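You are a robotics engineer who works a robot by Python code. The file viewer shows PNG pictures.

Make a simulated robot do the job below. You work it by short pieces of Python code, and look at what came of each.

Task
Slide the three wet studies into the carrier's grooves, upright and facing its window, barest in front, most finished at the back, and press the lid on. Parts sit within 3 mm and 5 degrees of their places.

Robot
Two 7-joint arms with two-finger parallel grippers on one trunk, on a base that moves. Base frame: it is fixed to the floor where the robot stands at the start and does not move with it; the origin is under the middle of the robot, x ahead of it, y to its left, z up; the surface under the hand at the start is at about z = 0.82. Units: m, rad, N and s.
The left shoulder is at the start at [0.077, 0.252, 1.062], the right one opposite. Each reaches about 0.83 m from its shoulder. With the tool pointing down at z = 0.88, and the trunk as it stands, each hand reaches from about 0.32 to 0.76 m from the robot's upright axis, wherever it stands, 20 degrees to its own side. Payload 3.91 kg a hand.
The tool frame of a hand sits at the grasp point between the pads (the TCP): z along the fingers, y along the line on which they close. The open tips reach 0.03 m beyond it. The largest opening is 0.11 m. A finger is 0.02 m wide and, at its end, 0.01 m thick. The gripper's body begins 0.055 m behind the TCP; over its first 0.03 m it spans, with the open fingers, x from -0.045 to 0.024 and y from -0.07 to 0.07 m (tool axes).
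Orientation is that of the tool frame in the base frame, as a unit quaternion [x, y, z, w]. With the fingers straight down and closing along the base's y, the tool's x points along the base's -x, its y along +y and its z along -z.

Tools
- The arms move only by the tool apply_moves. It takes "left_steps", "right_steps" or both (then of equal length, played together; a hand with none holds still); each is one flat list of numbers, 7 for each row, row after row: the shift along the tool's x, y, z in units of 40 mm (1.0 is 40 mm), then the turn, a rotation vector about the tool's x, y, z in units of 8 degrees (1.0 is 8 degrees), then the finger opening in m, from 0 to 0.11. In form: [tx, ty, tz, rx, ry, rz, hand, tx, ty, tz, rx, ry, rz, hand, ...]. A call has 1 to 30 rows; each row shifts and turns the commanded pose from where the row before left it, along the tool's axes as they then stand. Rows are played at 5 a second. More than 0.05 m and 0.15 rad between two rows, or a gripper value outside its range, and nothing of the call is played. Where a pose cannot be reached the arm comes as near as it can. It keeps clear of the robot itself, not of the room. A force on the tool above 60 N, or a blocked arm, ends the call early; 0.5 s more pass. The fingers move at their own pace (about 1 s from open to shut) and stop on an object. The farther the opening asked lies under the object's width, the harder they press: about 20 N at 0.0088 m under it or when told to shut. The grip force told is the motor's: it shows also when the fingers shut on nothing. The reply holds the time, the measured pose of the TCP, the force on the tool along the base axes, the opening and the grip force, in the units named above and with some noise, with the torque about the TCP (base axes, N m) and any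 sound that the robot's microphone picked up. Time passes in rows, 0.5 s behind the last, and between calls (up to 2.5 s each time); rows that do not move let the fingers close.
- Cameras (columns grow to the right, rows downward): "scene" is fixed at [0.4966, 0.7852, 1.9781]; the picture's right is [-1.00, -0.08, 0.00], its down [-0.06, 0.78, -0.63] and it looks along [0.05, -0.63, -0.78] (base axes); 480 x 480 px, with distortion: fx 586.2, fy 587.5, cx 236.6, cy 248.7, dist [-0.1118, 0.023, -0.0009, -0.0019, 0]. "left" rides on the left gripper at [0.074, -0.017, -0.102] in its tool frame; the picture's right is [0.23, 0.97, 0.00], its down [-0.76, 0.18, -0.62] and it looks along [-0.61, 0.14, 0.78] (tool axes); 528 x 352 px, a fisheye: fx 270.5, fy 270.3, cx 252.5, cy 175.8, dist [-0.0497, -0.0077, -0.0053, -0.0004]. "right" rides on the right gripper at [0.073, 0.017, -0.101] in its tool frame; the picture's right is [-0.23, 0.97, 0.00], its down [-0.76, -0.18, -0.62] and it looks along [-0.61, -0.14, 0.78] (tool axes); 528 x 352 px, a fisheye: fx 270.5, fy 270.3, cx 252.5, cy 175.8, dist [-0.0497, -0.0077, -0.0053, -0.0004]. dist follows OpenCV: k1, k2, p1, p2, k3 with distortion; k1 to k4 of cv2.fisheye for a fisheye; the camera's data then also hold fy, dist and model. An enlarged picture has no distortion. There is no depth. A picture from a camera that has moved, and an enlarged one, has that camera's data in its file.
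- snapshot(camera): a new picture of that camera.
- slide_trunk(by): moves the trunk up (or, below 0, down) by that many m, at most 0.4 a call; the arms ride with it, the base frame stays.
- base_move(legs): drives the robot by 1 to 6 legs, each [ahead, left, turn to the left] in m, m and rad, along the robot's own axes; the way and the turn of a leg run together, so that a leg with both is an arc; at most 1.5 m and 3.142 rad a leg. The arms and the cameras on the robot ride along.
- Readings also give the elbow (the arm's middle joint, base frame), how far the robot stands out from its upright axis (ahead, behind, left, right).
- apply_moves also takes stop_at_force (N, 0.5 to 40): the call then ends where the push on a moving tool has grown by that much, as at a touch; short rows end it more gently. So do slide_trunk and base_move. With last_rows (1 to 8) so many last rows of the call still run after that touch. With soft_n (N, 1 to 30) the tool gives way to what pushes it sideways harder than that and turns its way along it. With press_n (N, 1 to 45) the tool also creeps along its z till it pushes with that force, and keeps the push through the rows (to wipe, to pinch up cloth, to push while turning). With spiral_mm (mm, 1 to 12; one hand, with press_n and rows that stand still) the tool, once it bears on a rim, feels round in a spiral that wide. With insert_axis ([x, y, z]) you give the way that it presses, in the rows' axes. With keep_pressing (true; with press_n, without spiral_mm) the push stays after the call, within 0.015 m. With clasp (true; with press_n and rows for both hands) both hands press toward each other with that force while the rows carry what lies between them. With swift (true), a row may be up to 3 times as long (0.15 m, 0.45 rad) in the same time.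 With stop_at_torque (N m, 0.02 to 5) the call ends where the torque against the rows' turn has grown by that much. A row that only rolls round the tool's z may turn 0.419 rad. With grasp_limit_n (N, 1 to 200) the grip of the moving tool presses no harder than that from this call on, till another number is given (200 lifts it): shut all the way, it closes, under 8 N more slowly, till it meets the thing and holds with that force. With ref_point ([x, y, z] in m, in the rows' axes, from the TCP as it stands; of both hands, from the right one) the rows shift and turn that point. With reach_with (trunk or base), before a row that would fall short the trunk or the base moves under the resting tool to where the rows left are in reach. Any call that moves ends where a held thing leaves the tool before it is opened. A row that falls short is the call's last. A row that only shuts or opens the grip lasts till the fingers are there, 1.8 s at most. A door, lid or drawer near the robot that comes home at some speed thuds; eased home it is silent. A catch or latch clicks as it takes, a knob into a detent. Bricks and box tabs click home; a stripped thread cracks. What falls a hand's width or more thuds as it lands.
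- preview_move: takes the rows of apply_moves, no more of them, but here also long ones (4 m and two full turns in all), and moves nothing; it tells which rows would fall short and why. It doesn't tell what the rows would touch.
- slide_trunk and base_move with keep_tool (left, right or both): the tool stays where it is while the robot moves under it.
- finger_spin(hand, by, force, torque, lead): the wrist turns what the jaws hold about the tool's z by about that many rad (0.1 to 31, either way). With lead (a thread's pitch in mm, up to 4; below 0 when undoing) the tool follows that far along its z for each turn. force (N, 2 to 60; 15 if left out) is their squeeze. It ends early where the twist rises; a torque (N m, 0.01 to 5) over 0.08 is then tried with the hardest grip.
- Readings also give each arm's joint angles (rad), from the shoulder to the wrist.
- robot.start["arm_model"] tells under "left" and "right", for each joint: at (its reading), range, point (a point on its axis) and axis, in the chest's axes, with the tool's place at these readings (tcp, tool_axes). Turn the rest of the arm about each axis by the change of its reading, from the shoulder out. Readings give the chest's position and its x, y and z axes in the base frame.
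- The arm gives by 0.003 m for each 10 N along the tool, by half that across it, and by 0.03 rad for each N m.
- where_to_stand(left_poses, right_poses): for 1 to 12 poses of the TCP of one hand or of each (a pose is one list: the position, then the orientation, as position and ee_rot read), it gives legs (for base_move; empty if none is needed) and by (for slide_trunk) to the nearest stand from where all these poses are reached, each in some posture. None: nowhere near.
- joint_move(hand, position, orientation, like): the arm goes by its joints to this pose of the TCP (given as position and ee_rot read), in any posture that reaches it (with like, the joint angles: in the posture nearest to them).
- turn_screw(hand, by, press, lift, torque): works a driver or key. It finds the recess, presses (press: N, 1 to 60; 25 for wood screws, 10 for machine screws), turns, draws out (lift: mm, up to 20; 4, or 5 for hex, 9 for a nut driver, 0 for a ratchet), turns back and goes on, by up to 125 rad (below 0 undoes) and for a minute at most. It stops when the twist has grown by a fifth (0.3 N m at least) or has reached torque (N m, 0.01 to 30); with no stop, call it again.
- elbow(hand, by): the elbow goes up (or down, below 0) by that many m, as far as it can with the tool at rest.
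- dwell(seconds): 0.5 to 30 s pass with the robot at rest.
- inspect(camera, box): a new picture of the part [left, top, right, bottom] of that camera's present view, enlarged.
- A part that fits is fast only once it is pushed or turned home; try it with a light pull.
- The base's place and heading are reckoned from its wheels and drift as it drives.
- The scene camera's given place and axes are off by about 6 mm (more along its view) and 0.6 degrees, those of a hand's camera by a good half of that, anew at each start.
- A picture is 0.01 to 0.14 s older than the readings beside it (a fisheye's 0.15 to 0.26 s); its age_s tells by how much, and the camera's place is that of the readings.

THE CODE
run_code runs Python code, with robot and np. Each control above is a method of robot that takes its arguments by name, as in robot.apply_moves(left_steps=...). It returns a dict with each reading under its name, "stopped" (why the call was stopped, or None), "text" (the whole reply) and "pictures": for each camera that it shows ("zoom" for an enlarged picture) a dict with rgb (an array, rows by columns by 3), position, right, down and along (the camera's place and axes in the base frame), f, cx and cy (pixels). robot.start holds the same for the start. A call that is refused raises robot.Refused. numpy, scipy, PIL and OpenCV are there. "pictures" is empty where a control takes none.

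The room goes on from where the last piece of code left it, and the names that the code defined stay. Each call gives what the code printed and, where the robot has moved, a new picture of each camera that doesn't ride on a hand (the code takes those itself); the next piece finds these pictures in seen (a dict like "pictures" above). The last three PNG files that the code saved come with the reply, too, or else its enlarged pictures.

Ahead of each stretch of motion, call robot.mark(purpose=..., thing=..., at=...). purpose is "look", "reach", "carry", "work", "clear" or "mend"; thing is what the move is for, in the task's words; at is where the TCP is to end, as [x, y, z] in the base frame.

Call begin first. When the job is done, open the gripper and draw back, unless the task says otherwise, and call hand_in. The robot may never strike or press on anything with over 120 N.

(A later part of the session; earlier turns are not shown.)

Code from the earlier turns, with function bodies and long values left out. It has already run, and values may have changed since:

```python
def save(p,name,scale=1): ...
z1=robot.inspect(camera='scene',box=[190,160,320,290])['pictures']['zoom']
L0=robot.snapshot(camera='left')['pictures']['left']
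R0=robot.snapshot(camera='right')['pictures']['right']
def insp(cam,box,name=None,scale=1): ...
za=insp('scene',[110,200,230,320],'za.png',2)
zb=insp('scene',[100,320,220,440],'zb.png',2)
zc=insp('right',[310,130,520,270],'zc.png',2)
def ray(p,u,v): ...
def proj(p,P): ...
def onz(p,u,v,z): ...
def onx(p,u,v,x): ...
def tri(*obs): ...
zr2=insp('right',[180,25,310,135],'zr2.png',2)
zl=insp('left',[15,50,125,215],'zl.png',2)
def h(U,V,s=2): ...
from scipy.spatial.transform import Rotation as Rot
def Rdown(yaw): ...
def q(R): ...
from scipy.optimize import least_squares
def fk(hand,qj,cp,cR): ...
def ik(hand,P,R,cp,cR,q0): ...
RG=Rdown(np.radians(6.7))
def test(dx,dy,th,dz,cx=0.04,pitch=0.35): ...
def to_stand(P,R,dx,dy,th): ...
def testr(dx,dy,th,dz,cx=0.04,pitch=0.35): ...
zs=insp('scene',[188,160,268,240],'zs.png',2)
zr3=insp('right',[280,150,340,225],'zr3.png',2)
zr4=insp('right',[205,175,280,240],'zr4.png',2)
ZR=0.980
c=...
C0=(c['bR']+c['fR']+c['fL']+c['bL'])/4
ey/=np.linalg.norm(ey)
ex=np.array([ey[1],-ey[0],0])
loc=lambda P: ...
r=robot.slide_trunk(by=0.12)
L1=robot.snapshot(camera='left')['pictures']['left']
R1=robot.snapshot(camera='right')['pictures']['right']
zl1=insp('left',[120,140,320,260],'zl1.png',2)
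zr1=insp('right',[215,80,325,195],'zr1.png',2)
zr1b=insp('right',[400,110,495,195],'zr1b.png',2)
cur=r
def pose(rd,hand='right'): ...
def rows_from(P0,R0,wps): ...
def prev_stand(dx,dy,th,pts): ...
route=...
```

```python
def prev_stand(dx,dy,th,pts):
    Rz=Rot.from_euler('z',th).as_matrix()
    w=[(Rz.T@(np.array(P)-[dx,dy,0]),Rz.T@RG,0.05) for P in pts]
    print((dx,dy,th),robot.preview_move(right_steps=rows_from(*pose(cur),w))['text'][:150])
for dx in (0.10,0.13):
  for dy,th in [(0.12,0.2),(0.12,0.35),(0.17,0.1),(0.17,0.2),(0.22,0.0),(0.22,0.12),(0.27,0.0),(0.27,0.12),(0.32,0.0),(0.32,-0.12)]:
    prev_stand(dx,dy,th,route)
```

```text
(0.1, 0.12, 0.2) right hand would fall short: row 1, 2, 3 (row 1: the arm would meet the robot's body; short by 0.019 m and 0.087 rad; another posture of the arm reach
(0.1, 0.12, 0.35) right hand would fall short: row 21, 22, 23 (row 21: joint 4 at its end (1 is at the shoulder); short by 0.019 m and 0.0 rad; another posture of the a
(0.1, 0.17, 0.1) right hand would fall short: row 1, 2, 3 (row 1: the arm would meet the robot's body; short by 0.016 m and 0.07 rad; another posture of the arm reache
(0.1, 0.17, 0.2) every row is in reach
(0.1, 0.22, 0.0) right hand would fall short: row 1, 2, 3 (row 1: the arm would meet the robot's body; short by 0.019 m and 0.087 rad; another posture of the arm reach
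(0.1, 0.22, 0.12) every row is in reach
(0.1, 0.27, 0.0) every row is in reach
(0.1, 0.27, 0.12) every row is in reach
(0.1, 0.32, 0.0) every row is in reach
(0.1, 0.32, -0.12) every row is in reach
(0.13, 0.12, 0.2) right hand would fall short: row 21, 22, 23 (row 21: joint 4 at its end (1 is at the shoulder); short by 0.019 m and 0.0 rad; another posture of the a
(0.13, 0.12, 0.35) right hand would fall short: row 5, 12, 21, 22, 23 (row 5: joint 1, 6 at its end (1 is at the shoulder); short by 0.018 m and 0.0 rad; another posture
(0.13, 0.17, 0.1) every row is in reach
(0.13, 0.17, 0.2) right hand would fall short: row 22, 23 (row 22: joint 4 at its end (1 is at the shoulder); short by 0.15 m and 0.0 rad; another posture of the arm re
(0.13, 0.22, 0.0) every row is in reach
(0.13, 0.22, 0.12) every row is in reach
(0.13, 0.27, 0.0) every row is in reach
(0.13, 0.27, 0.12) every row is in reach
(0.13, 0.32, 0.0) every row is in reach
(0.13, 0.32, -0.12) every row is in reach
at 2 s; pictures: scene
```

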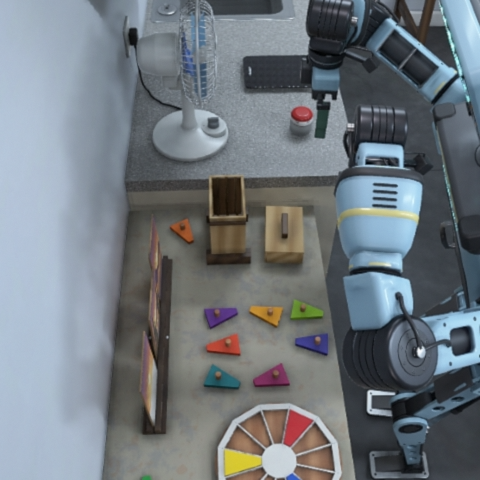

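```python
S1=seen['scene']
print('left foot',onz(S1,370,452,0.02),onz(S1,372,478,0.02),onz(S1,428,478,0.02))
print('right foot',onz(S1,367,391,0.02),onz(S1,368,415,0.02))
for y in (0.12,0.16,0.2):
    o,d=ray(S1,394,425);print('knee',o+d*(y-o[1])/d[1])
zz=insp('left',[295,10,375,70],'zz.png',2)
print(onz(L1,*h(632,52),0),onz(L1,*h(630,65),0),onz(L0,*h(643,58),0),onz(L0,*h(641,76),0))
zz2=insp('scene',[340,360,480,480],'zz2.png',1)
```

```text
left foot [0.0965 0.0635 0.02  ] [0.0939 0.1525 0.02  ] [-0.0955  0.1427  0.02  ]
right foot [ 0.096  -0.1637  0.02  ] [ 0.097 -0.071  0.02 ]
knee [0.1012 0.12   0.3979]
knee [0.125  0.16   0.4929]
knee [0.1487 0.2    0.588 ]
[0.3249 0.4528 0.    ] [0.361  0.4579 0.    ] [0.3256 0.4523 0.    ] [0.3707 0.4608 0.    ]
at 2 s; pictures: zz.png, zz2.png
```

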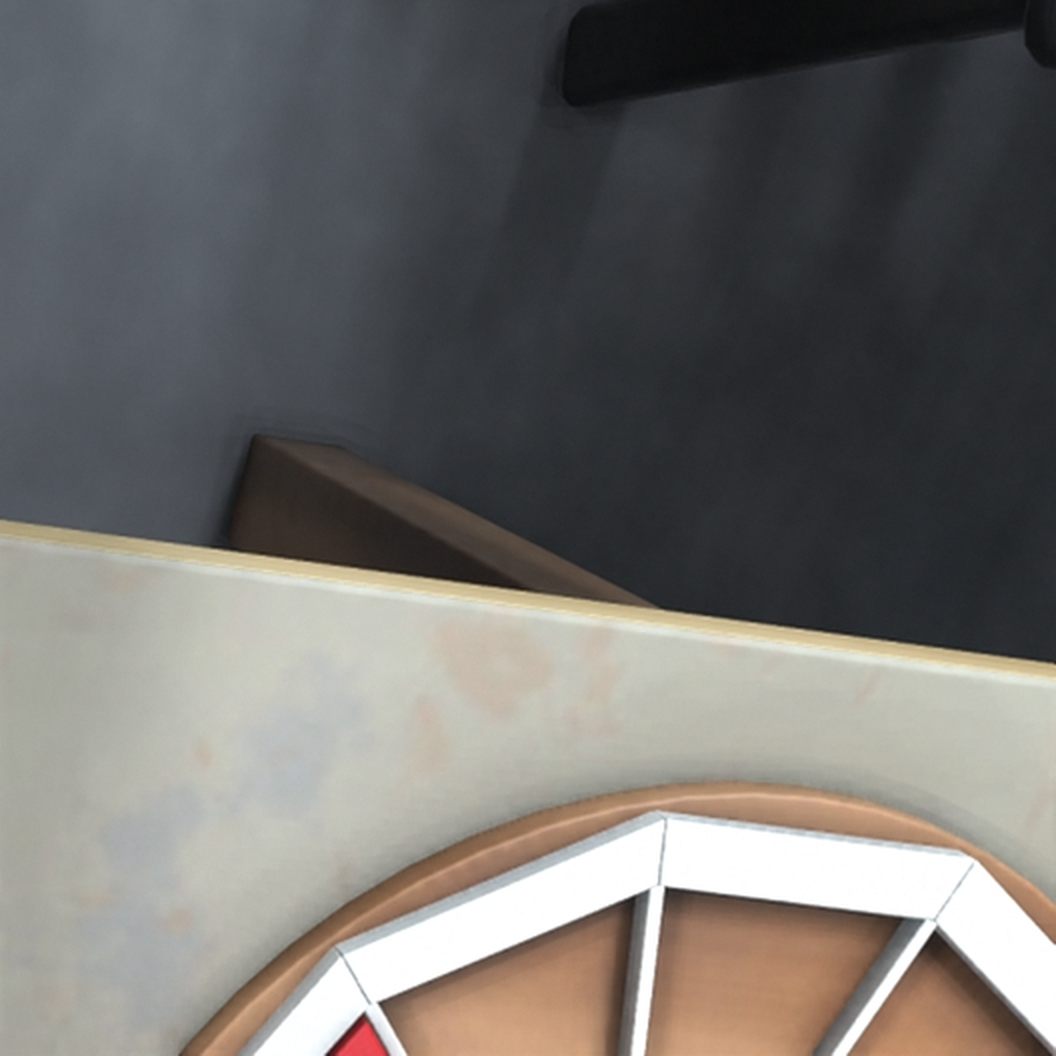

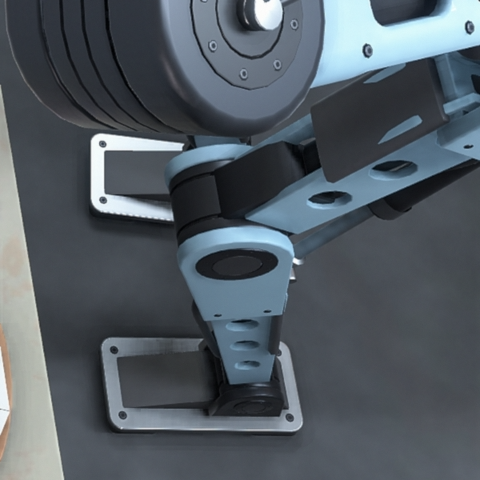

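```python
print('chair foot',onz(zz,*h(570,55),0),onz(L0,*h(695,10),0))
zz3=insp('left',[330,0,520,150],'zz3.png',2)
print(tri((L0,*h(790,27)),(L1,*h(752,20))), tri((L0,*h(935,62)),(L1,*h(905,48))))
for uv in [(752,20),(800,55),(900,120),(1000,160),(905,48),(860,0)]:
    print(uv,[onz(L1,*h(*uv),z).round(2) for z in (0.45,0.85)])
```

```text
chair foot [0.1614 0.5285 0.    ] [0.1609 0.5364 0.    ]
(array([0.1795, 0.4518, 0.621 ]), [1.5, 1.5]) (array([-0.0081,  0.9892,  0.3402]), [2.7, 2.7])
(752, 20) [array([0.16, 0.53, 0.45]), array([0.21, 0.35, 0.85])]
(800, 55) [array([0.18, 0.65, 0.45]), array([0.22, 0.41, 0.85])]
(900, 120) [array([0.18, 0.95, 0.45]), array([0.22, 0.58, 0.85])]
(1000, 160) [array([0.07, 1.38, 0.45]), array([0.16, 0.83, 0.85])]
(905, 48) [array([0.02, 0.89, 0.45]), array([0.13, 0.55, 0.85])]
(860, 0) [array([-0.01,  0.74,  0.45]), array([0.11, 0.47, 0.85])]
at 2 s; pictures: zz3.png
```

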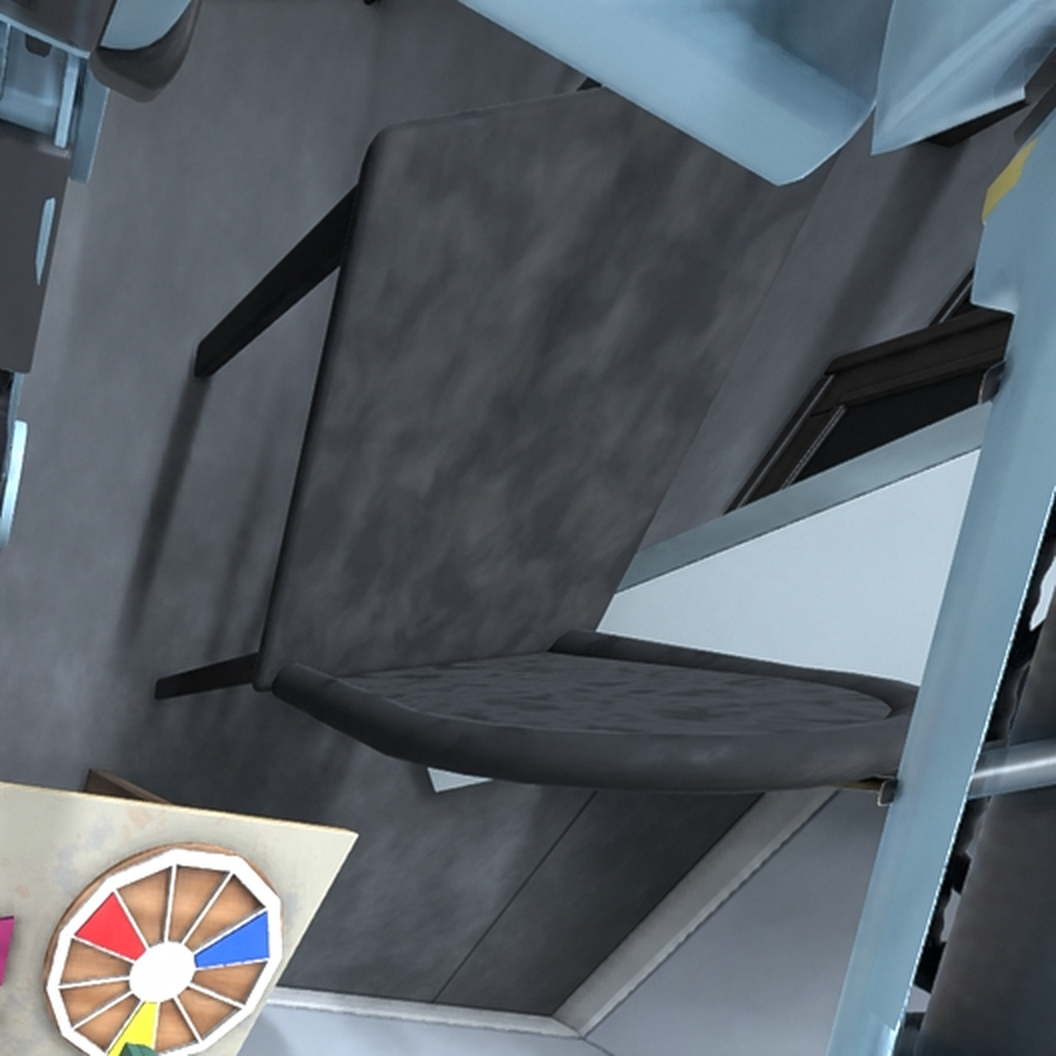

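```python
print(onz(zz3,*h(200,365),0),onz(zz3,*h(160,690),0),onz(zz3,*h(375,135),.46),onz(zz3,*h(255,685),.46))
for y in (0.15,0.2,0.25):
    for uv in [(150,100),(85,180),(25,425)]:
        o,d=ray(zz3,*h(*uv));print(uv,(o+d*(y-o[1])/d[1]).round(2),end=' ')
    print()
for st in [(0.11,0.20,0.16),(0.11,0.19,0.19),(0.11,0.21,0.14),(0.10,0.19,0.14),(0.12,0.21,0.18),(0.10,0.21,0.18),(0.12,0.19,0.14)]: prev_stand(*st,route)
```

```text
[-0.2179  0.4086  0.    ] [0.1607 0.5366 0.    ] [-0.2005  0.3974  0.46  ] [0.1629 0.5168 0.46  ]
(150, 100) [0.07 0.15 0.95] (85, 180) [-0.09  0.15  0.53] (25, 425) [-0.03  0.15  0.27] 
(150, 100) [-0.2   0.2   0.39] (85, 180) [-0.59  0.2  -0.62] (25, 425) [-0.43  0.2  -1.22] 
(150, 100) [-0.47  0.25 -0.17] (85, 180) [-1.08  0.25 -1.76] (25, 425) [-0.83  0.25 -2.72] 
(0.11, 0.2, 0.16) every row is in reach
(0.11, 0.19, 0.19) every row is in reach
(0.11, 0.21, 0.14) every row is in reach
(0.1, 0.19, 0.14) every row is in reach
(0.12, 0.21, 0.18) every row is in reach
(0.1, 0.21, 0.18) every row is in reach
(0.12, 0.19, 0.14) every row is in reach
at 2 s; pictures: scene
```

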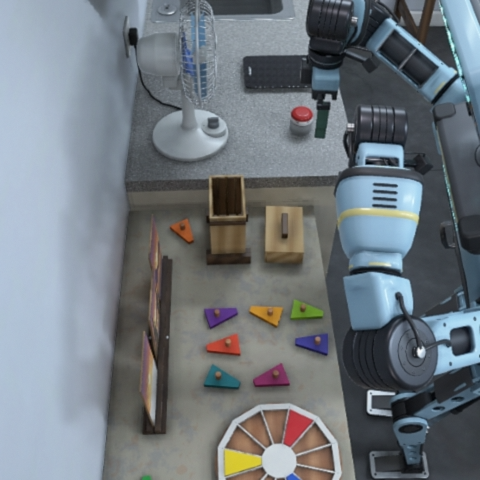

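```python
robot.mark(purpose='reach',thing='barest study',at=[0.71,0.28,1.015])
r=robot.base_move(legs=[[0.126,0.185,0.162]]);print(r['text']);cur=r
L2=robot.snapshot(camera='left')['pictures']['left']; R2=robot.snapshot(camera='right')['pictures']['right']
save(L2,'l.png',2); save(R2,'r.png',2)
```

```text
clock: 4.3
left_position: [0.4215, 0.3679, 1.2621]
left_ee_rot: [-0.079, 0.997, 0.002, 0.001]
left_force: [-0.3, -1.0, 0.1]
left_wrist_torque: [0.01, -0.01, 0.0]
left_gripper_width: 0.1101
left_gripper_force: 0.2
left_joint angles: [2.302, 0.55, -1.121, 1.941, 2.143, -2.011, 1.595]
left_elbow: [0.363, 0.6362, 1.3074]
right_position: [0.5263, 0.0878, 1.268]
right_ee_rot: [-0.079, 0.997, -0.001, 0.001]
right_force: [0.2, 0.4, 0.2]
right_wrist_torque: [0.0, 0.01, 0.02]
right_gripper_width: 0.1098
right_gripper_force: 0.1
right_joint angles: [2.356, 0.611, -1.257, 1.772, -1.084, 2.012, -1.815]
right_elbow: [0.4774, -0.1805, 1.3142]
trunk travel left (down, up): [-0.447, 0.068]
robot x, y, heading: [0.1059, 0.1843, 0.156]
stands out: [0.444, 0.28, 0.475, 0.494]
chest position: [0.1351, 0.1903, 1.1966]
chest axes: [[0.9214, 0.1467, -0.3598], [-0.157, 0.9876, 0.0008], [0.3554, 0.0557, 0.933]]
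at 4 s; pictures: scene, l.png, r.png
```

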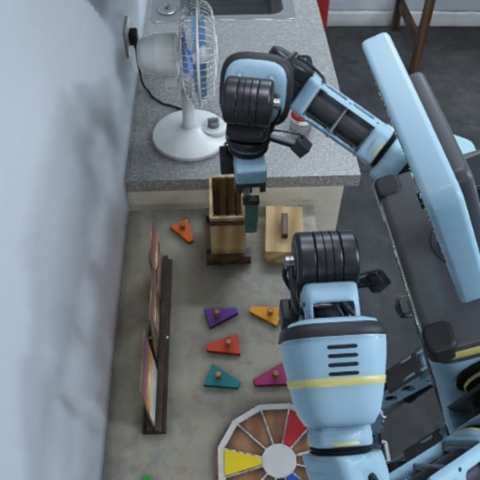

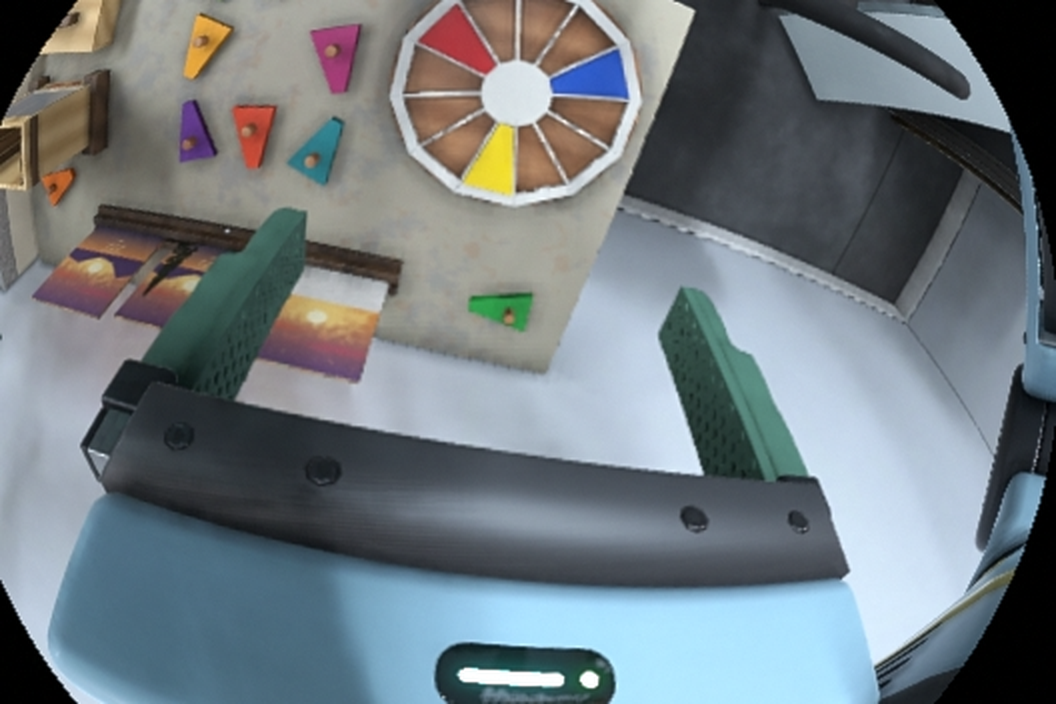

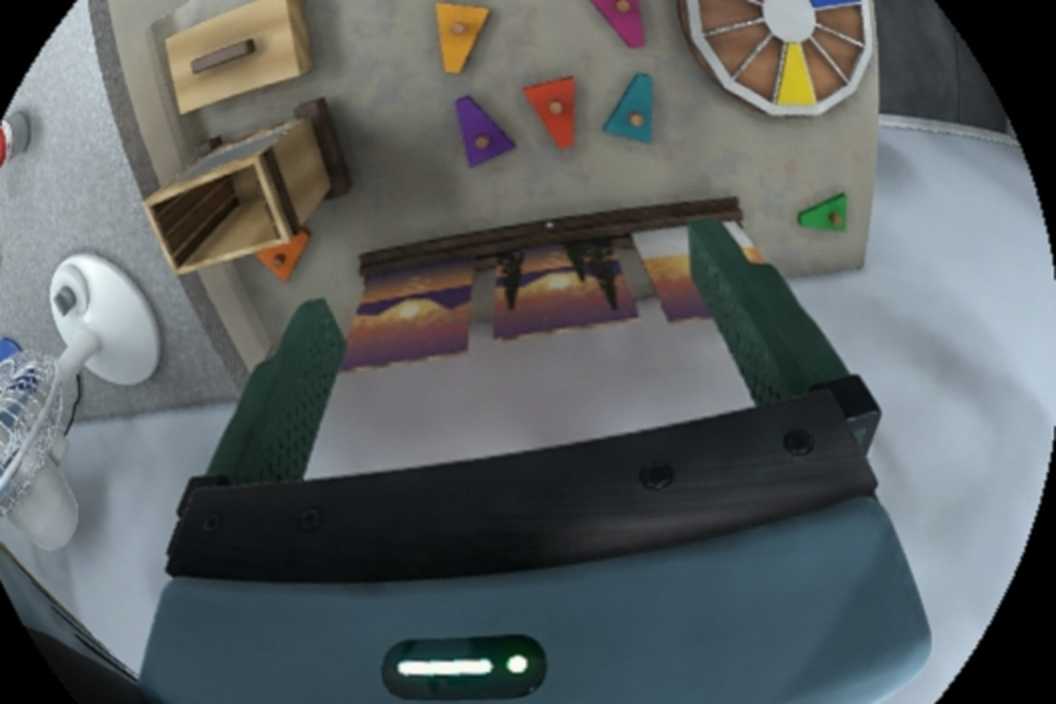

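```python
a1=insp('right',[165,90,395,200],'a1.png',2)
a2=insp('right',[65,45,180,145],'a2.png',2)
a3=insp('left',[120,110,215,205],'a3.png',2)
a4=insp('left',[10,95,110,170])
a5=insp('right',[75,0,165,65])
a6=insp('scene',[205,160,285,240])
print(cur['right_position'],cur['right_ee_rot'],a1['position'])
```

```text
[0.5263, 0.0878, 1.268] [-0.079, 0.997, -0.001, 0.001] [0.4509 0.0922 1.369 ]
at 4 s; pictures: a1.png, a2.png, a3.png
```

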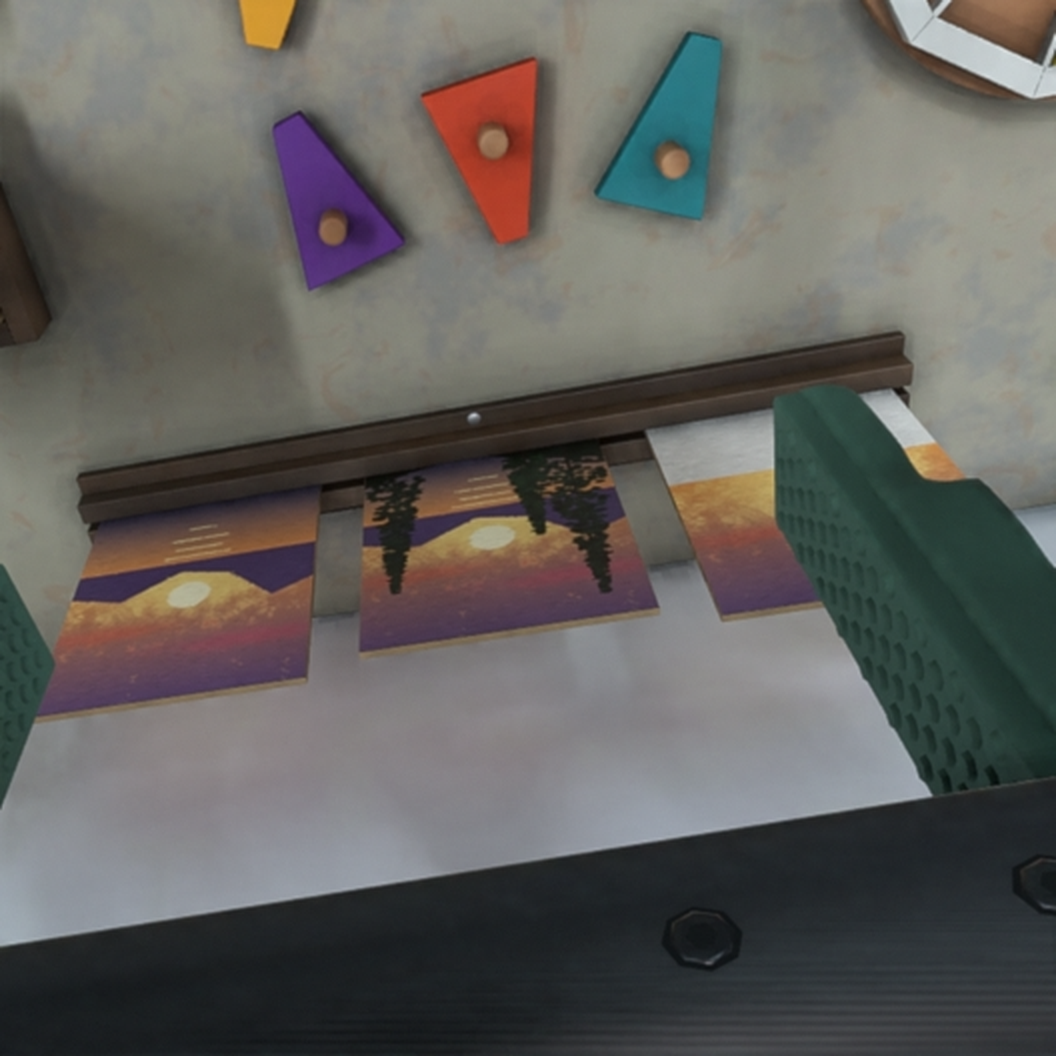

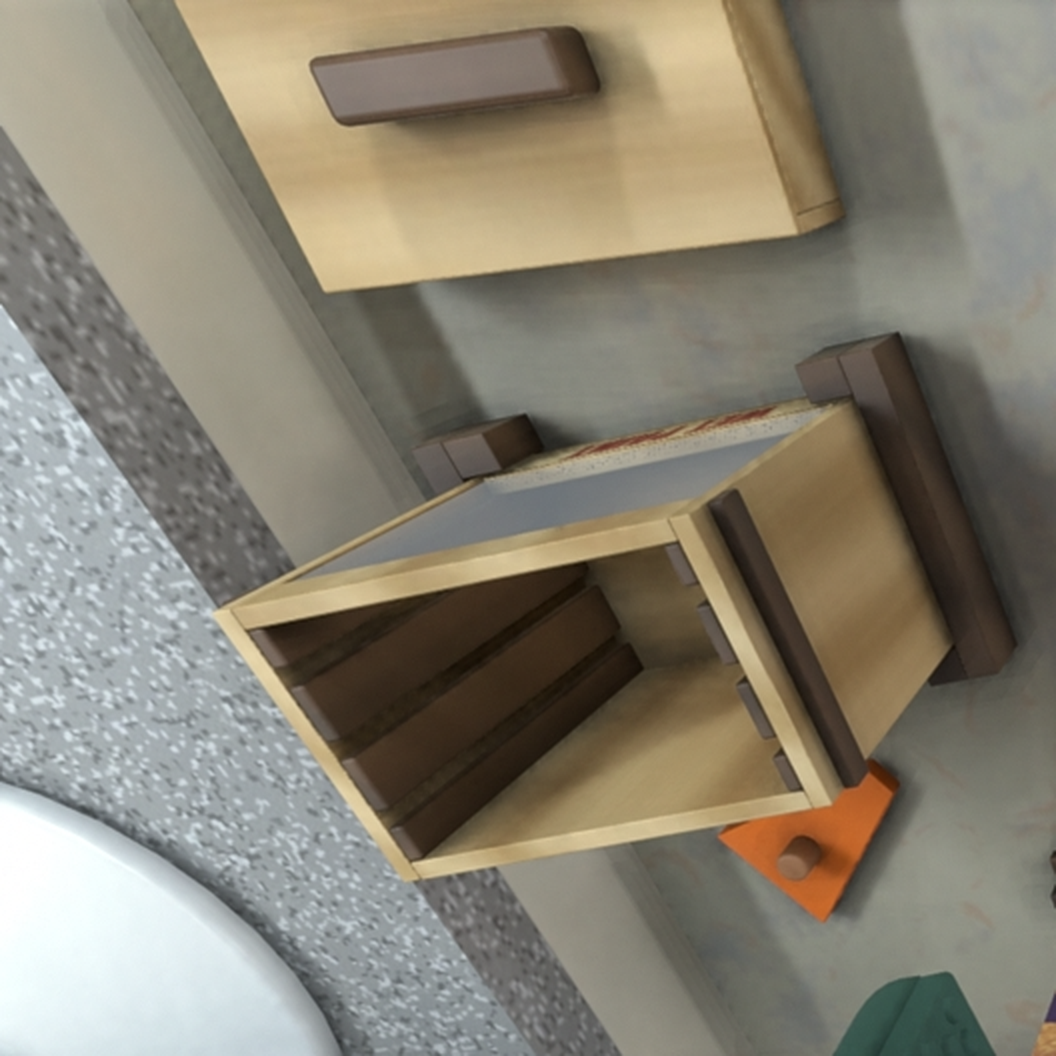

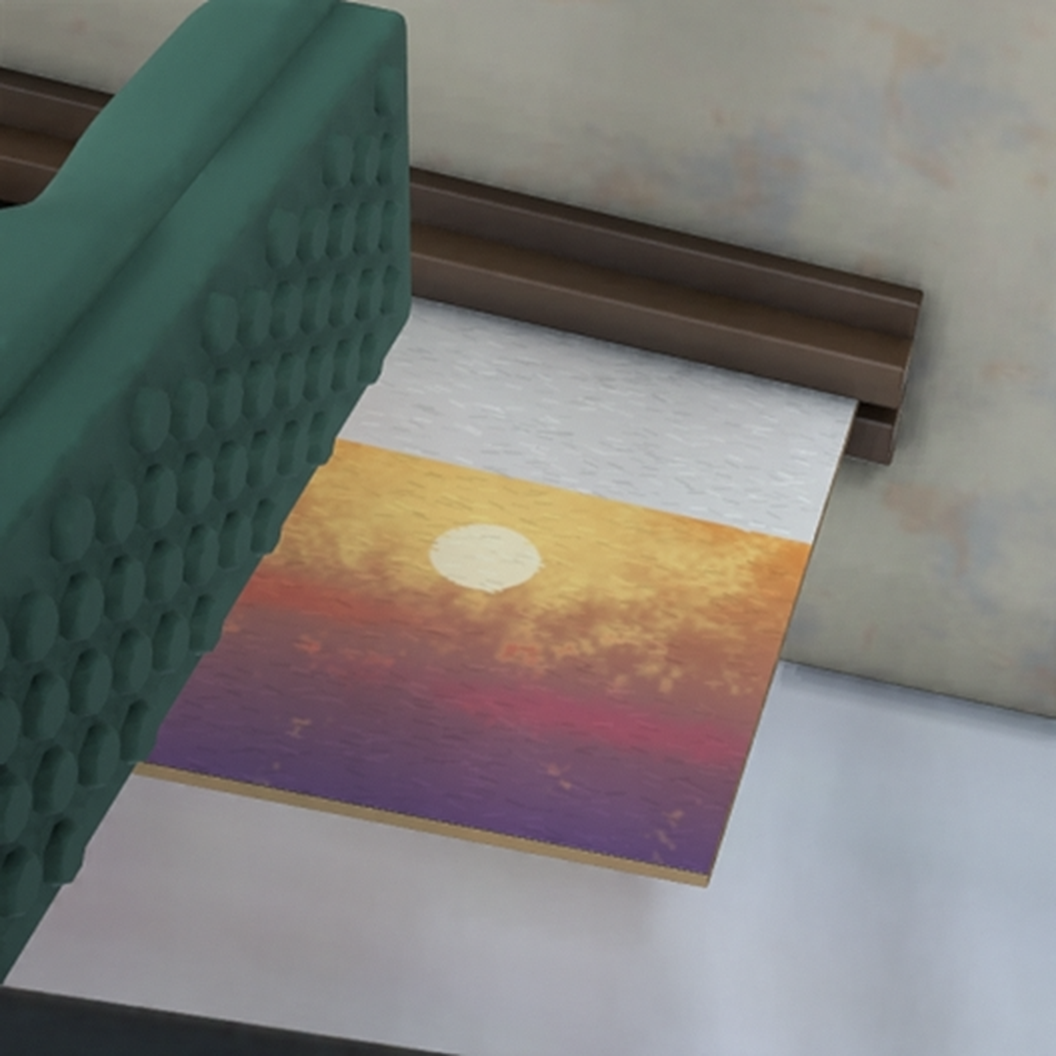

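```python
save(a4,'a4.png',2);save(a5,'a5.png',2);save(a6,'a6.png',2)
```

```text
at 4 s; pictures: a4.png, a5.png, a6.png
```

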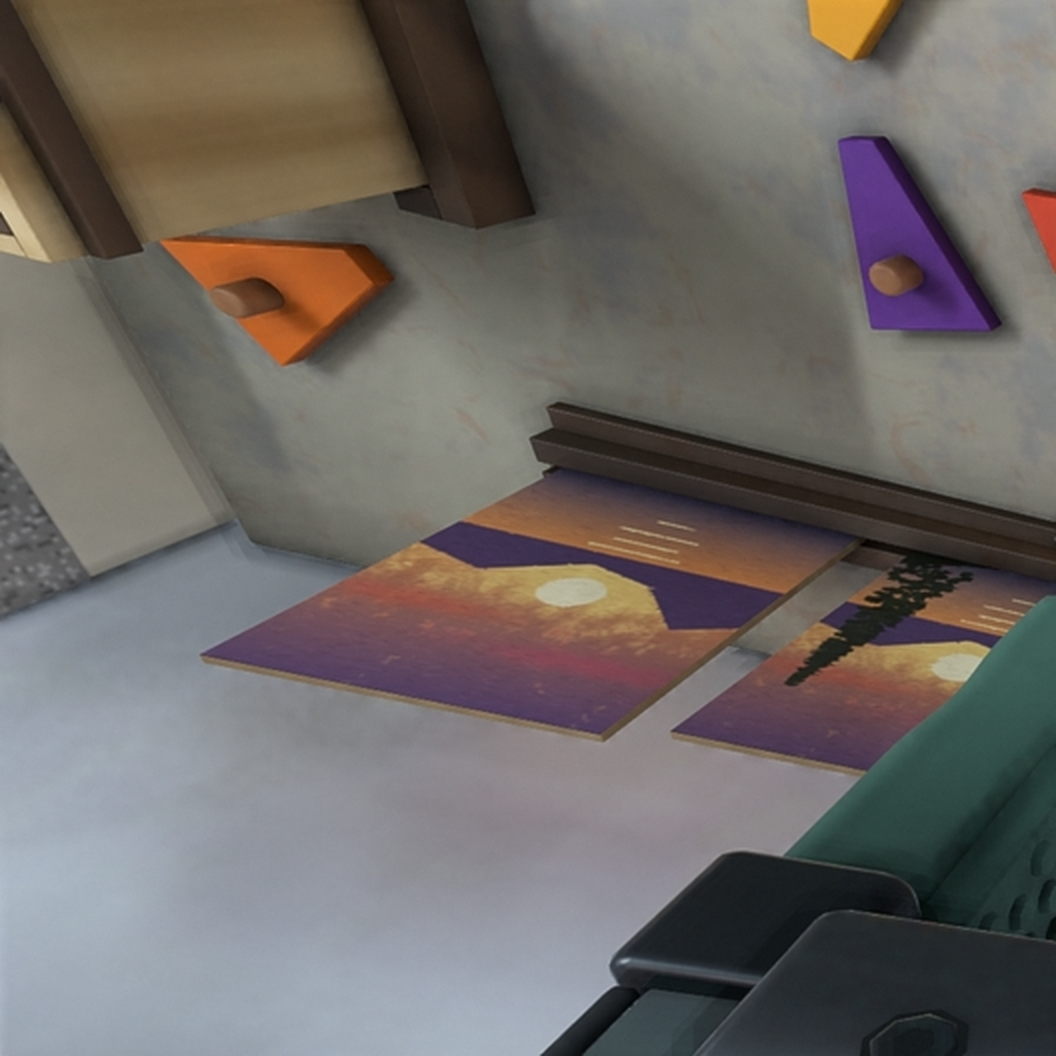

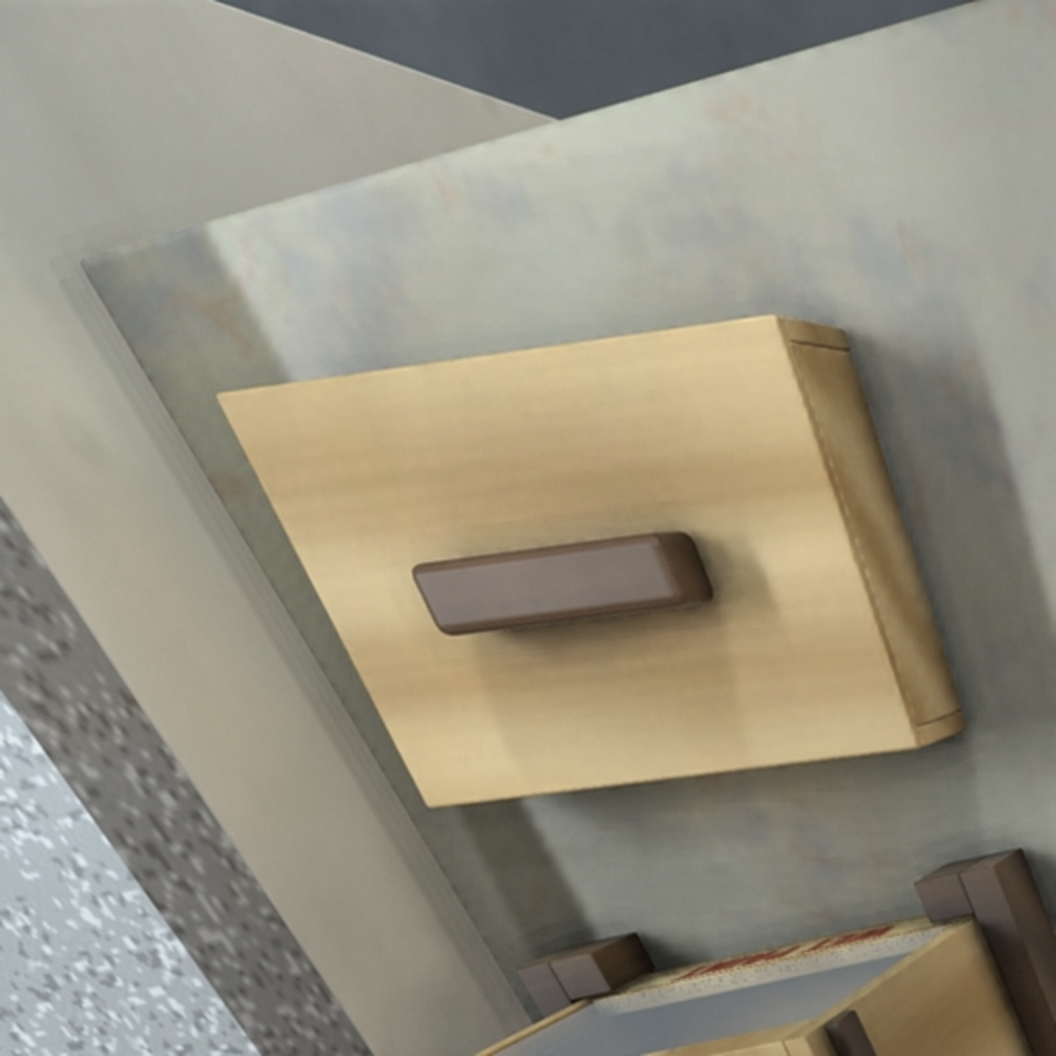

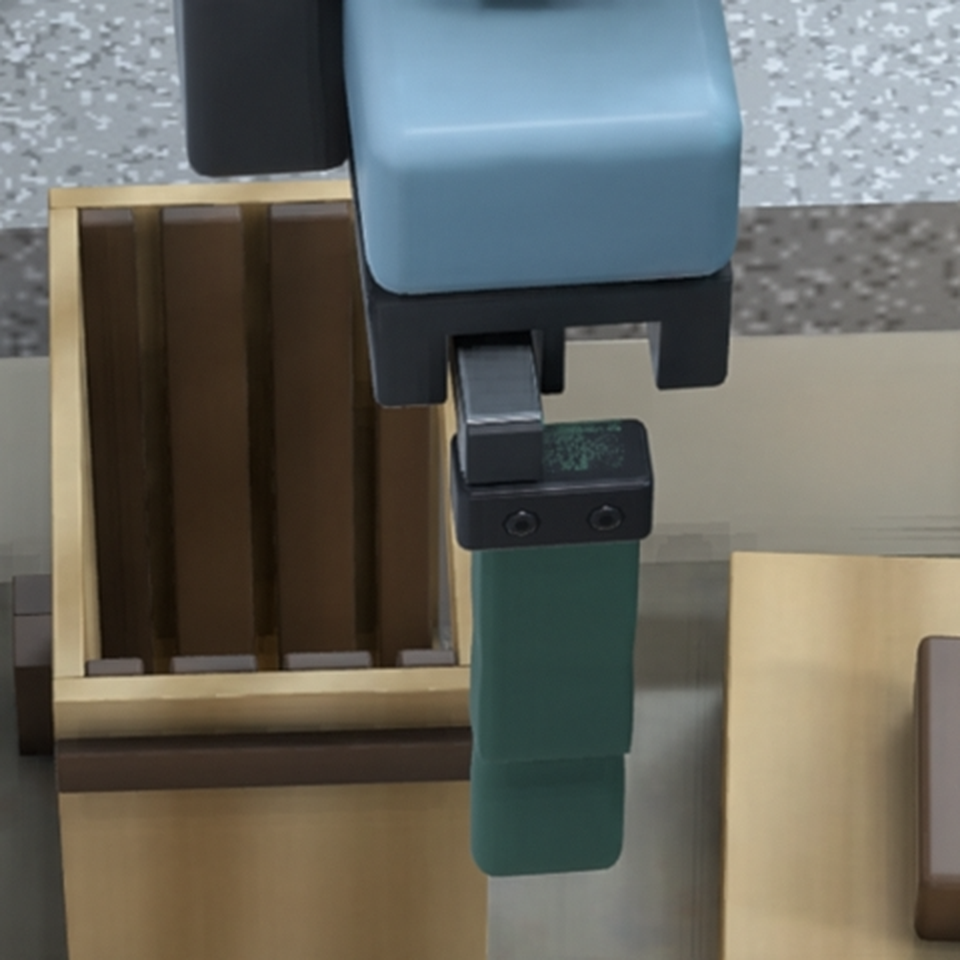

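```python
OBS=[]  # (pic, cam, viewid, epoch, name, u, v)
def add(p,cam,view,ep,s=2,**pts):
    for n,uv in pts.items(): OBS.append((p,cam,view,ep,n,*h(*uv,s)))
add(zs,'scene','S',1,bR=(254,188),fR=(664,177),fL=(694,688),bL=(258,702),ibR=(283,208),ifR=(636,198),ifL=(662,665),ibL=(288,677))
add(z1,'scene','S',1,s=1,l00=(414,174),l01=(419,342),l11=(276,337),l10=(280,170))
add(za,'scene','S',1,Rf=(348,114),Rn=(323,468),Mf=(350,543),Mn=(324,957),kR=(500,471))
add(zb,'scene','S',1,Lf=(369,89),Ln=(335,568),scr=(541,134),kL=(528,895))
add(zr1,'right','R1',0,fR=(124,688),fL=(799,481),bL=(891,814),bR=(273,984),ifR=(164,703),ifL=(777,516),ibL=(856,802),ibR=(289,959),l10=(59,202),l11=(717,26))
add(zr1b,'right','R1',0,Lf=(385,738),Ln=(783,647),Mn=(316,739),kL=(442,370))
add(zr4,'right','R0',0,fR=(205,393),ifR=(282,421))
add(zr3,'right','R0',0,fL=(604,305),ifL=(555,366),bL=(755,878),ibL=(691,857))
add(zr2,'right','R0',0,l00=(130,514),l01=(875,296),l11=(946,760),l10=(297,924))
add(zc,'right','R0',0,Ln=(811,196),Lf=(633,230))
add(zl,'left','L0',0,l00=(411,270),l01=(877,361),l11=(925,596),l10=(534,529),fR=(360,817),bR=(497,977))
add(zl1,'left','L1',0,scr=(557,394),kL=(960,415),kR=(134,344))
add(a1,'right','R2',1,Rn=(306,678),Mf=(359,653),Mn=(657,608),Lf=(721,615),scr=(474,418),kL=(903,334),kR=(79,475))
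add(a2,'right','R2',1,fR=(216,612),fL=(689,512),bL=(832,805),bR=(404,882),ifR=(245,630),ifL=(679,541),ibL=(805,791),ibR=(412,862))
add(a5,'right','R2',1,l00=(217,394),l01=(775,315),l11=(917,747),l10=(428,807))
add(a3,'left','L2',1,Ln=(708,876),kL=(922,293))
add(a4,'left','L2',1,Rf=(201,655),Rn=(602,735),Mf=(671,733),kR=(553,405))
def camR(p): 
    M=np.stack([p['right'],p['down'],p['along']],1);U,_,Vt=np.linalg.svd(M);return U@Vt
def corr(p,d,odo=None,vw=None):
    R=camR(p);o=np.array(p['position'])+R@d[:3];R=R@Rot.from_rotvec(d[3:]).as_matrix()
    if vw is not None: o=o+vw[:3];R=Rot.from_rotvec(vw[3:]).as_matrix()@R
    if odo is not None:
        Rz=Rot.from_euler('z',odo[2]).as_matrix();o=Rz@o+[odo[0],odo[1],0];R=Rz@R
    pp=dict(p);pp.update(position=o,right=R[:,0],down=R[:,1],along=R[:,2]);return pp
def BA(extra=None,verbose=True):
    global CAL,PT,VW
    names=sorted({o[4] for o in OBS});views=sorted({o[2] for o in OBS if o[2]!='S'})
    X0=[]
    for n in names:
        ob=[(o[0],o[5],o[6]) for o in OBS if o[4]==n];X0.append(tri(*ob)[0])
    nv=len(views)
    def unpack(x): return dict(scene=x[0:6],right=x[6:12],left=x[12:18],odo=x[18:21]),dict(zip(views,x[21:21+6*nv].reshape(-1,6))),dict(zip(names,x[21+6*nv:].reshape(-1,3)))
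    groups={}
    for o in OBS: groups.setdefault(id(o[0]),[]).append(o)
    def res(x):
        cal,vw,pt=unpack(x);out=[]
        for g in groups.values():
            p,cam,view,ep=g[0][:4];pp=corr(p,cal[cam],cal['odo'] if ep==0 else None,vw.get(view))
            out.append(((proj(pp,[pt[o[4]] for o in g])-[[o[5],o[6]] for o in g])/0.7).ravel())
        out+= [cal['scene']/np.array([.008,.008,.012,.012,.012,.012]),cal['right']/np.array([.002,.002,.003,.005,.005,.005]),cal['left']/np.array([.002,.002,.003,.005,.005,.005]),cal['odo']/np.array([.01,.01,.02])]
        out+=[vw[v]/np.array([.0004]*3+[.001]*3) for v in views]
        for grp in (['bR','fR','fL','bL','ibR','ifR','ifL','ibL'],['l00','l01','l10','l11'],['Lf','Ln','Mf','Mn','Rf','Rn'],['kL','kR']):
            z=np.array([pt[n][2] for n in grp]);out.append((z-z.mean())/.0002)
        if extra: out.append(extra(cal,vw,pt))
        return np.concatenate(out)
    x0=np.r_[np.zeros(21+6*nv),np.ravel(X0)]
    s=least_squares(res,x0,loss='soft_l1',f_scale=2,x_scale=1e-3)
    CAL,VW,PT=unpack(s.x)
    if verbose:
        rr=res(s.x);k=0
        for g in groups.values():
            e=rr[k:k+2*len(g)].reshape(-1,2)*.7;k+=2*len(g)
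            print(g[0][2],{o[4]:round(float(np.hypot(*x)),1) for o,x in zip(g,e)})
        for k in CAL: print(k,(CAL[k]*1000).round(1))
        for k in VW: print(k,(VW[k]*1000).round(1))
        for n in names: print(n,PT[n])
    return s
s=BA()
for a,b in [('Lf','Ln'),('Mf','Mn'),('Rf','Rn'),('fR','fL'),('bR','bL'),('ifR','ifL'),('ibR','ibL'),('l00','l01'),('l10','l11'),('kR','kL')]:
    d=PT[b]-PT[a];print(a,b,round(np.linalg.norm(d)*1000,1),round(np.degrees(np.arctan2(-d[0],d[1])),2),(PT[a]+PT[b])/2)
```

```text
S {'bR': 0.3, 'fR': 0.0, 'fL': 0.4, 'bL': 0.2, 'ibR': 0.1, 'ifR': 0.3, 'ifL': 0.8, 'ibL': 0.2}
S {'l00': 0.7, 'l01': 0.5, 'l11': 0.6, 'l10': 0.6}
S {'Rf': 0.3, 'Rn': 0.0, 'Mf': 0.1, 'Mn': 0.3, 'kR': 1.4}
S {'Lf': 0.2, 'Ln': 0.6, 'scr': 0.1, 'kL': 0.6}
R1 {'fR': 0.3, 'fL': 0.5, 'bL': 0.5, 'bR': 0.2, 'ifR': 0.7, 'ifL': 0.2, 'ibL': 0.2, 'ibR': 0.2, 'l10': 0.6, 'l11': 0.3}
R1 {'Lf': 0.5, 'Ln': 0.4, 'Mn': 0.1, 'kL': 0.4}
R0 {'fR': 0.5, 'ifR': 0.2}
R0 {'fL': 0.3, 'ifL': 0.3, 'bL': 0.3, 'ibL': 0.2}
R0 {'l00': 0.2, 'l01': 0.5, 'l11': 0.5, 'l10': 0.7}
R0 {'Ln': 0.5, 'Lf': 0.3}
L0 {'l00': 0.3, 'l01': 1.8, 'l11': 0.5, 'l10': 0.8, 'fR': 0.5, 'bR': 0.6}
L1 {'scr': 0.4, 'kL': 1.4, 'kR': 0.3}
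R2 {'Rn': 0.6, 'Mf': 0.4, 'Mn': 0.7, 'Lf': 0.3, 'scr': 0.3, 'kL': 1.4, 'kR': 1.1}
R2 {'fR': 1.7, 'fL': 1.0, 'bL': 0.2, 'bR': 0.8, 'ifR': 0.8, 'ifL': 0.1, 'ibL': 0.3, 'ibR': 0.1}
R2 {'l00': 0.1, 'l01': 0.9, 'l11': 0.4, 'l10': 0.3}
L2 {'Ln': 1.1, 'kL': 0.9}
L2 {'Rf': 0.4, 'Rn': 0.4, 'Mf': 0.2, 'kR': 0.4}
scene [  1.9 -12.7  -2.6  -8.8  -0.6   2.7]
right [ 0.3  0.4 -1.7  7.7  1.8  4.3]
left [ 0.  -0.7  2.8 -4.4  2.  -1.7]
odo [-4. -3. -2.]
L0 [-0.  -0.3  0.  -0.2 -0.1 -0.7]
L1 [ 0.   0.2  0.1  1.  -0.3  0.1]
L2 [-0.   0.1 -0.2 -0.7  0.1  0.7]
R0 [ 0.2  0.1 -0.   0.2 -0.4  0.8]
R1 [-0.2 -0.   0.2  0.4  0.4 -0.2]
R2 [ 0.  -0.1 -0.1 -0.4  0.1 -0.6]
Lf [0.7187 0.2151 1.0011]
Ln [0.7048 0.341  1.0012]
Mf [0.7271 0.0633 1.0011]
Mn [0.7128 0.1889 1.0011]
Rf [ 0.7524 -0.0864  1.0011]
Rn [0.7384 0.0392 1.0011]
bL [ 0.6277 -0.1047  0.9757]
bR [ 0.6431 -0.2434  0.9756]
fL [ 0.5446 -0.1142  0.9757]
fR [ 0.56   -0.2528  0.9755]
ibL [ 0.6227 -0.1113  0.9757]
ibR [ 0.6367 -0.238   0.9756]
ifL [ 0.5511 -0.1194  0.9757]
ifR [ 0.5653 -0.2463  0.9757]
kL [0.6766 0.3472 0.8194]
kR [ 0.7272 -0.0986  0.8195]
l00 [ 0.4062 -0.2623  0.8606]
l01 [ 0.4017 -0.1116  0.8606]
l10 [ 0.5003 -0.2597  0.8606]
l11 [ 0.4959 -0.1092  0.8606]
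scr [0.7065 0.1253 0.8238]
Lf Ln 126.6 6.31 [0.7117 0.278  1.0011]
Mf Mn 126.5 6.52 [0.72   0.1261 1.0011]
Rf Rn 126.3 6.37 [ 0.7454 -0.0236  1.0011]
fR fL 139.5 6.36 [ 0.5523 -0.1835  0.9756]
bR bL 139.5 6.35 [ 0.6354 -0.174   0.9756]
ifR ifL 127.6 6.39 [ 0.5582 -0.1828  0.9757]
ibR ibL 127.4 6.32 [ 0.6297 -0.1747  0.9757]
l00 l01 150.8 1.7 [ 0.404  -0.187   0.8606]
l10 l11 150.5 1.7 [ 0.4981 -0.1844  0.8606]
kR kL 448.7 6.48 [0.7019 0.1243 0.8194]
at 4 s; pictures: none, as the robot has not moved
```

```python
RCT={'right':np.diag([-1,1,-1.]).T@camR(R0)}   # camera axes in tool axes (nominal)
PCT={'right':np.diag([-1,1,-1.]).T@(np.array(R0['position'])-np.array(robot.start['right_position']))}
def toolpose(p):
    R=camR(p)@RCT['right'].T;return np.array(p['position'])-R@PCT['right'],R
def now():
    rr=robot.snapshot(camera='right');p=rr['pictures']['right'];return toolpose(p)
def curve(pts,rad):
    pts=[np.array(p,float) for p in pts];out=[pts[0]]
    rad=np.broadcast_to(rad,(max(len(pts)-2,1),))
    for i in range(1,len(pts)-1):
        a,b,c=pts[i-1],pts[i],pts[i+1];la=np.linalg.norm(a-b);lc=np.linalg.norm(c-b)
        A=b+(a-b)/la*min(rad[i-1],la*(1 if i==1 else .5));C=b+(c-b)/lc*min(rad[i-1],lc*(1 if i==len(pts)-2 else .5))
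        out+=[(1-t)**2*A+2*t*(1-t)*b+t*t*C for t in np.linspace(0,1,25)]
    out.append(pts[-1]);out=np.array(out);s=np.r_[0,np.cumsum(np.linalg.norm(np.diff(out,axis=0),axis=1))]
    return out,s
def prof(n,ramp=3):
    v=np.array([min(1,(i+.7)/ramp,(n-i-.3)/ramp) for i in range(n)]);return np.cumsum(v)/v.sum()
def plan(P0,R0_,pts,R1,g0,g1,vmax=0.04,wmax=0.13,rad=0.05,ramp=3,gspan=(0,1),rspan=(0,1)):
    cv_,s=curve([P0]+list(pts),rad);w=Rot.from_matrix(R0_.T@R1).as_rotvec();n=1
    sp=lambda t,ab:np.clip((t-ab[0])/(ab[1]-ab[0]),0,1)
    while True:
        t=prof(n,ramp)
        if np.diff(np.r_[0,t]).max()*s[-1]<=vmax and np.diff(np.r_[0,sp(t,rspan)]).max()*np.linalg.norm(w)<=wmax: break
        n+=1
    return [(np.array([np.interp(x*s[-1],s,cv_[:,k]) for k in range(3)]),R0_@Rot.from_rotvec(w*sp(x,rspan)).as_matrix(),g0+(g1-g0)*sp(x,gspan)) for x in t]
def show(r):
    print('t',r['clock'],'stopped',r['stopped'],'pos',r['right_position'],'F',r['right_force'],'T',r['right_wrist_torque'],'w',r['right_gripper_width'],'gf',r['right_gripper_force'],'q',r['right_joint angles'],'chest',r['chest position'])
    ex_=[l for l in r['text'].split('\n') if not l.startswith(('left_','right_','clock','trunk travel','robot x','stands out','chest'))]
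    if ex_: print(ex_)
def play(P0,R0_,wps,**kw):
    global cur
    cur=robot.apply_moves(right_steps=rows_from(P0,R0_,wps),**kw);show(cur);return cur
def rerr(R,Rt): return np.degrees(Rot.from_matrix(R@Rt.T).as_rotvec()).round(2)
YAW=np.radians(6.38);RG=Rdown(YAW);nx=np.array([np.cos(YAW),np.sin(YAW),0]);ny=np.array([-np.sin(YAW),np.cos(YAW),0]);up=np.array([0,0,1.])
def slot_pt(a,b):
    m=(PT[a]+PT[b])/2; n0=((PT['Lf']+PT['Ln']+PT['Rf']+PT['Rn'])/4@nx+(PT['Mf']+PT['Mn'])/2@nx)/2+0.0016
    return m+nx*(n0-m@nx)
GL=slot_pt('Lf','Ln');print(GL)
P,R=now();print(P,rerr(R,Rdown(np.radians(99))))
T=GL+up*0.055
wps=plan(P,R,[T+up*0.09,T],RG,0.11,0.034,rad=0.09,rspan=(0,.9),gspan=(0,.8))
print(len(wps),robot.preview_move(right_steps=rows_from(P,R,wps))['text'])
robot.mark(purpose='reach',thing='barest study',at=(GL+up*0.015).tolist())
play(P,R,wps)
P,R=now();print(P-T,rerr(R,RG))
R3=robot.snapshot(camera='right')['pictures']['right'];save(R3,'r.png',2)
```

```text
[0.709  0.2777 1.0011]
[0.5268 0.0874 1.2676] [-0.09 -0.16  0.19]
17 every row is in reach
t 8.3 stopped None pos [0.711, 0.2798, 1.056] F [0.5, 0.4, 0.2] T [0.03, -0.02, 0.0] w 0.0348 gf 0.1 q [2.155, -0.072, -1.868, 0.749, -1.196, 1.524, -0.745] chest [0.1371, 0.1921, 1.1949]
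["right joints allow a turn about the tool's z of: [3.84, -2.269]"]
[0.002  0.0009 0.0002] [ 0.03 -0.    0.09]
at 8 s; pictures: scene, r.png
```

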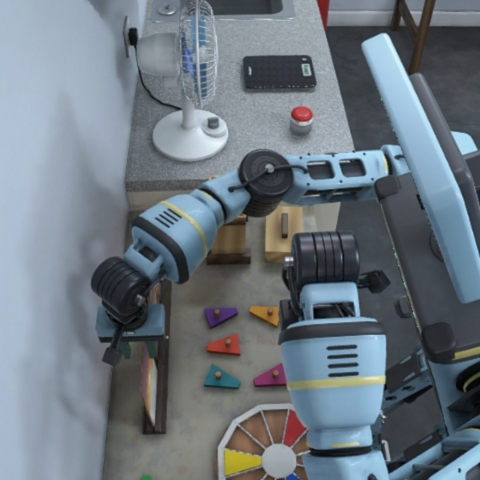

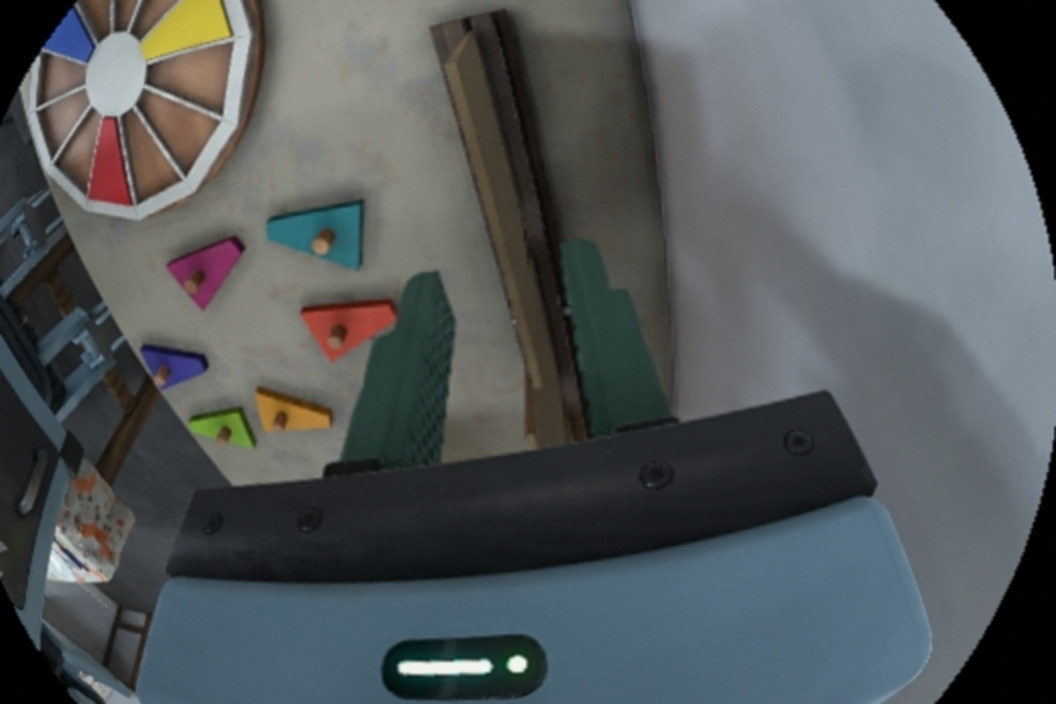

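```python
b1=insp('right',[195,0,275,75],'b1.png',2)
b2=insp('right',[190,110,320,225],'b2.png',2)
b3=insp('scene',[95,320,175,400],'b3.png',2)
for p in (b1,b2):
    pp=corr(p,CAL['right']);print({n:((proj(pp,PT[n])[0]+.5)*2-.5).round(0) for n in ('Ln','Lf','kL','scr','Mn')})
```

```text
{'Ln': array([473., 431.]), 'Lf': array([ 920., 2208.]), 'kL': array([333., 207.]), 'scr': array([ 818., 1902.]), 'Mn': array([ 875., 2437.])}
{'Ln': array([ 292., -740.]), 'Lf': array([657., 711.]), 'kL': array([ 178., -923.]), 'scr': array([574., 461.]), 'Mn': array([621., 898.])}
at 8 s; pictures: b1.png, b2.png, b3.png
```

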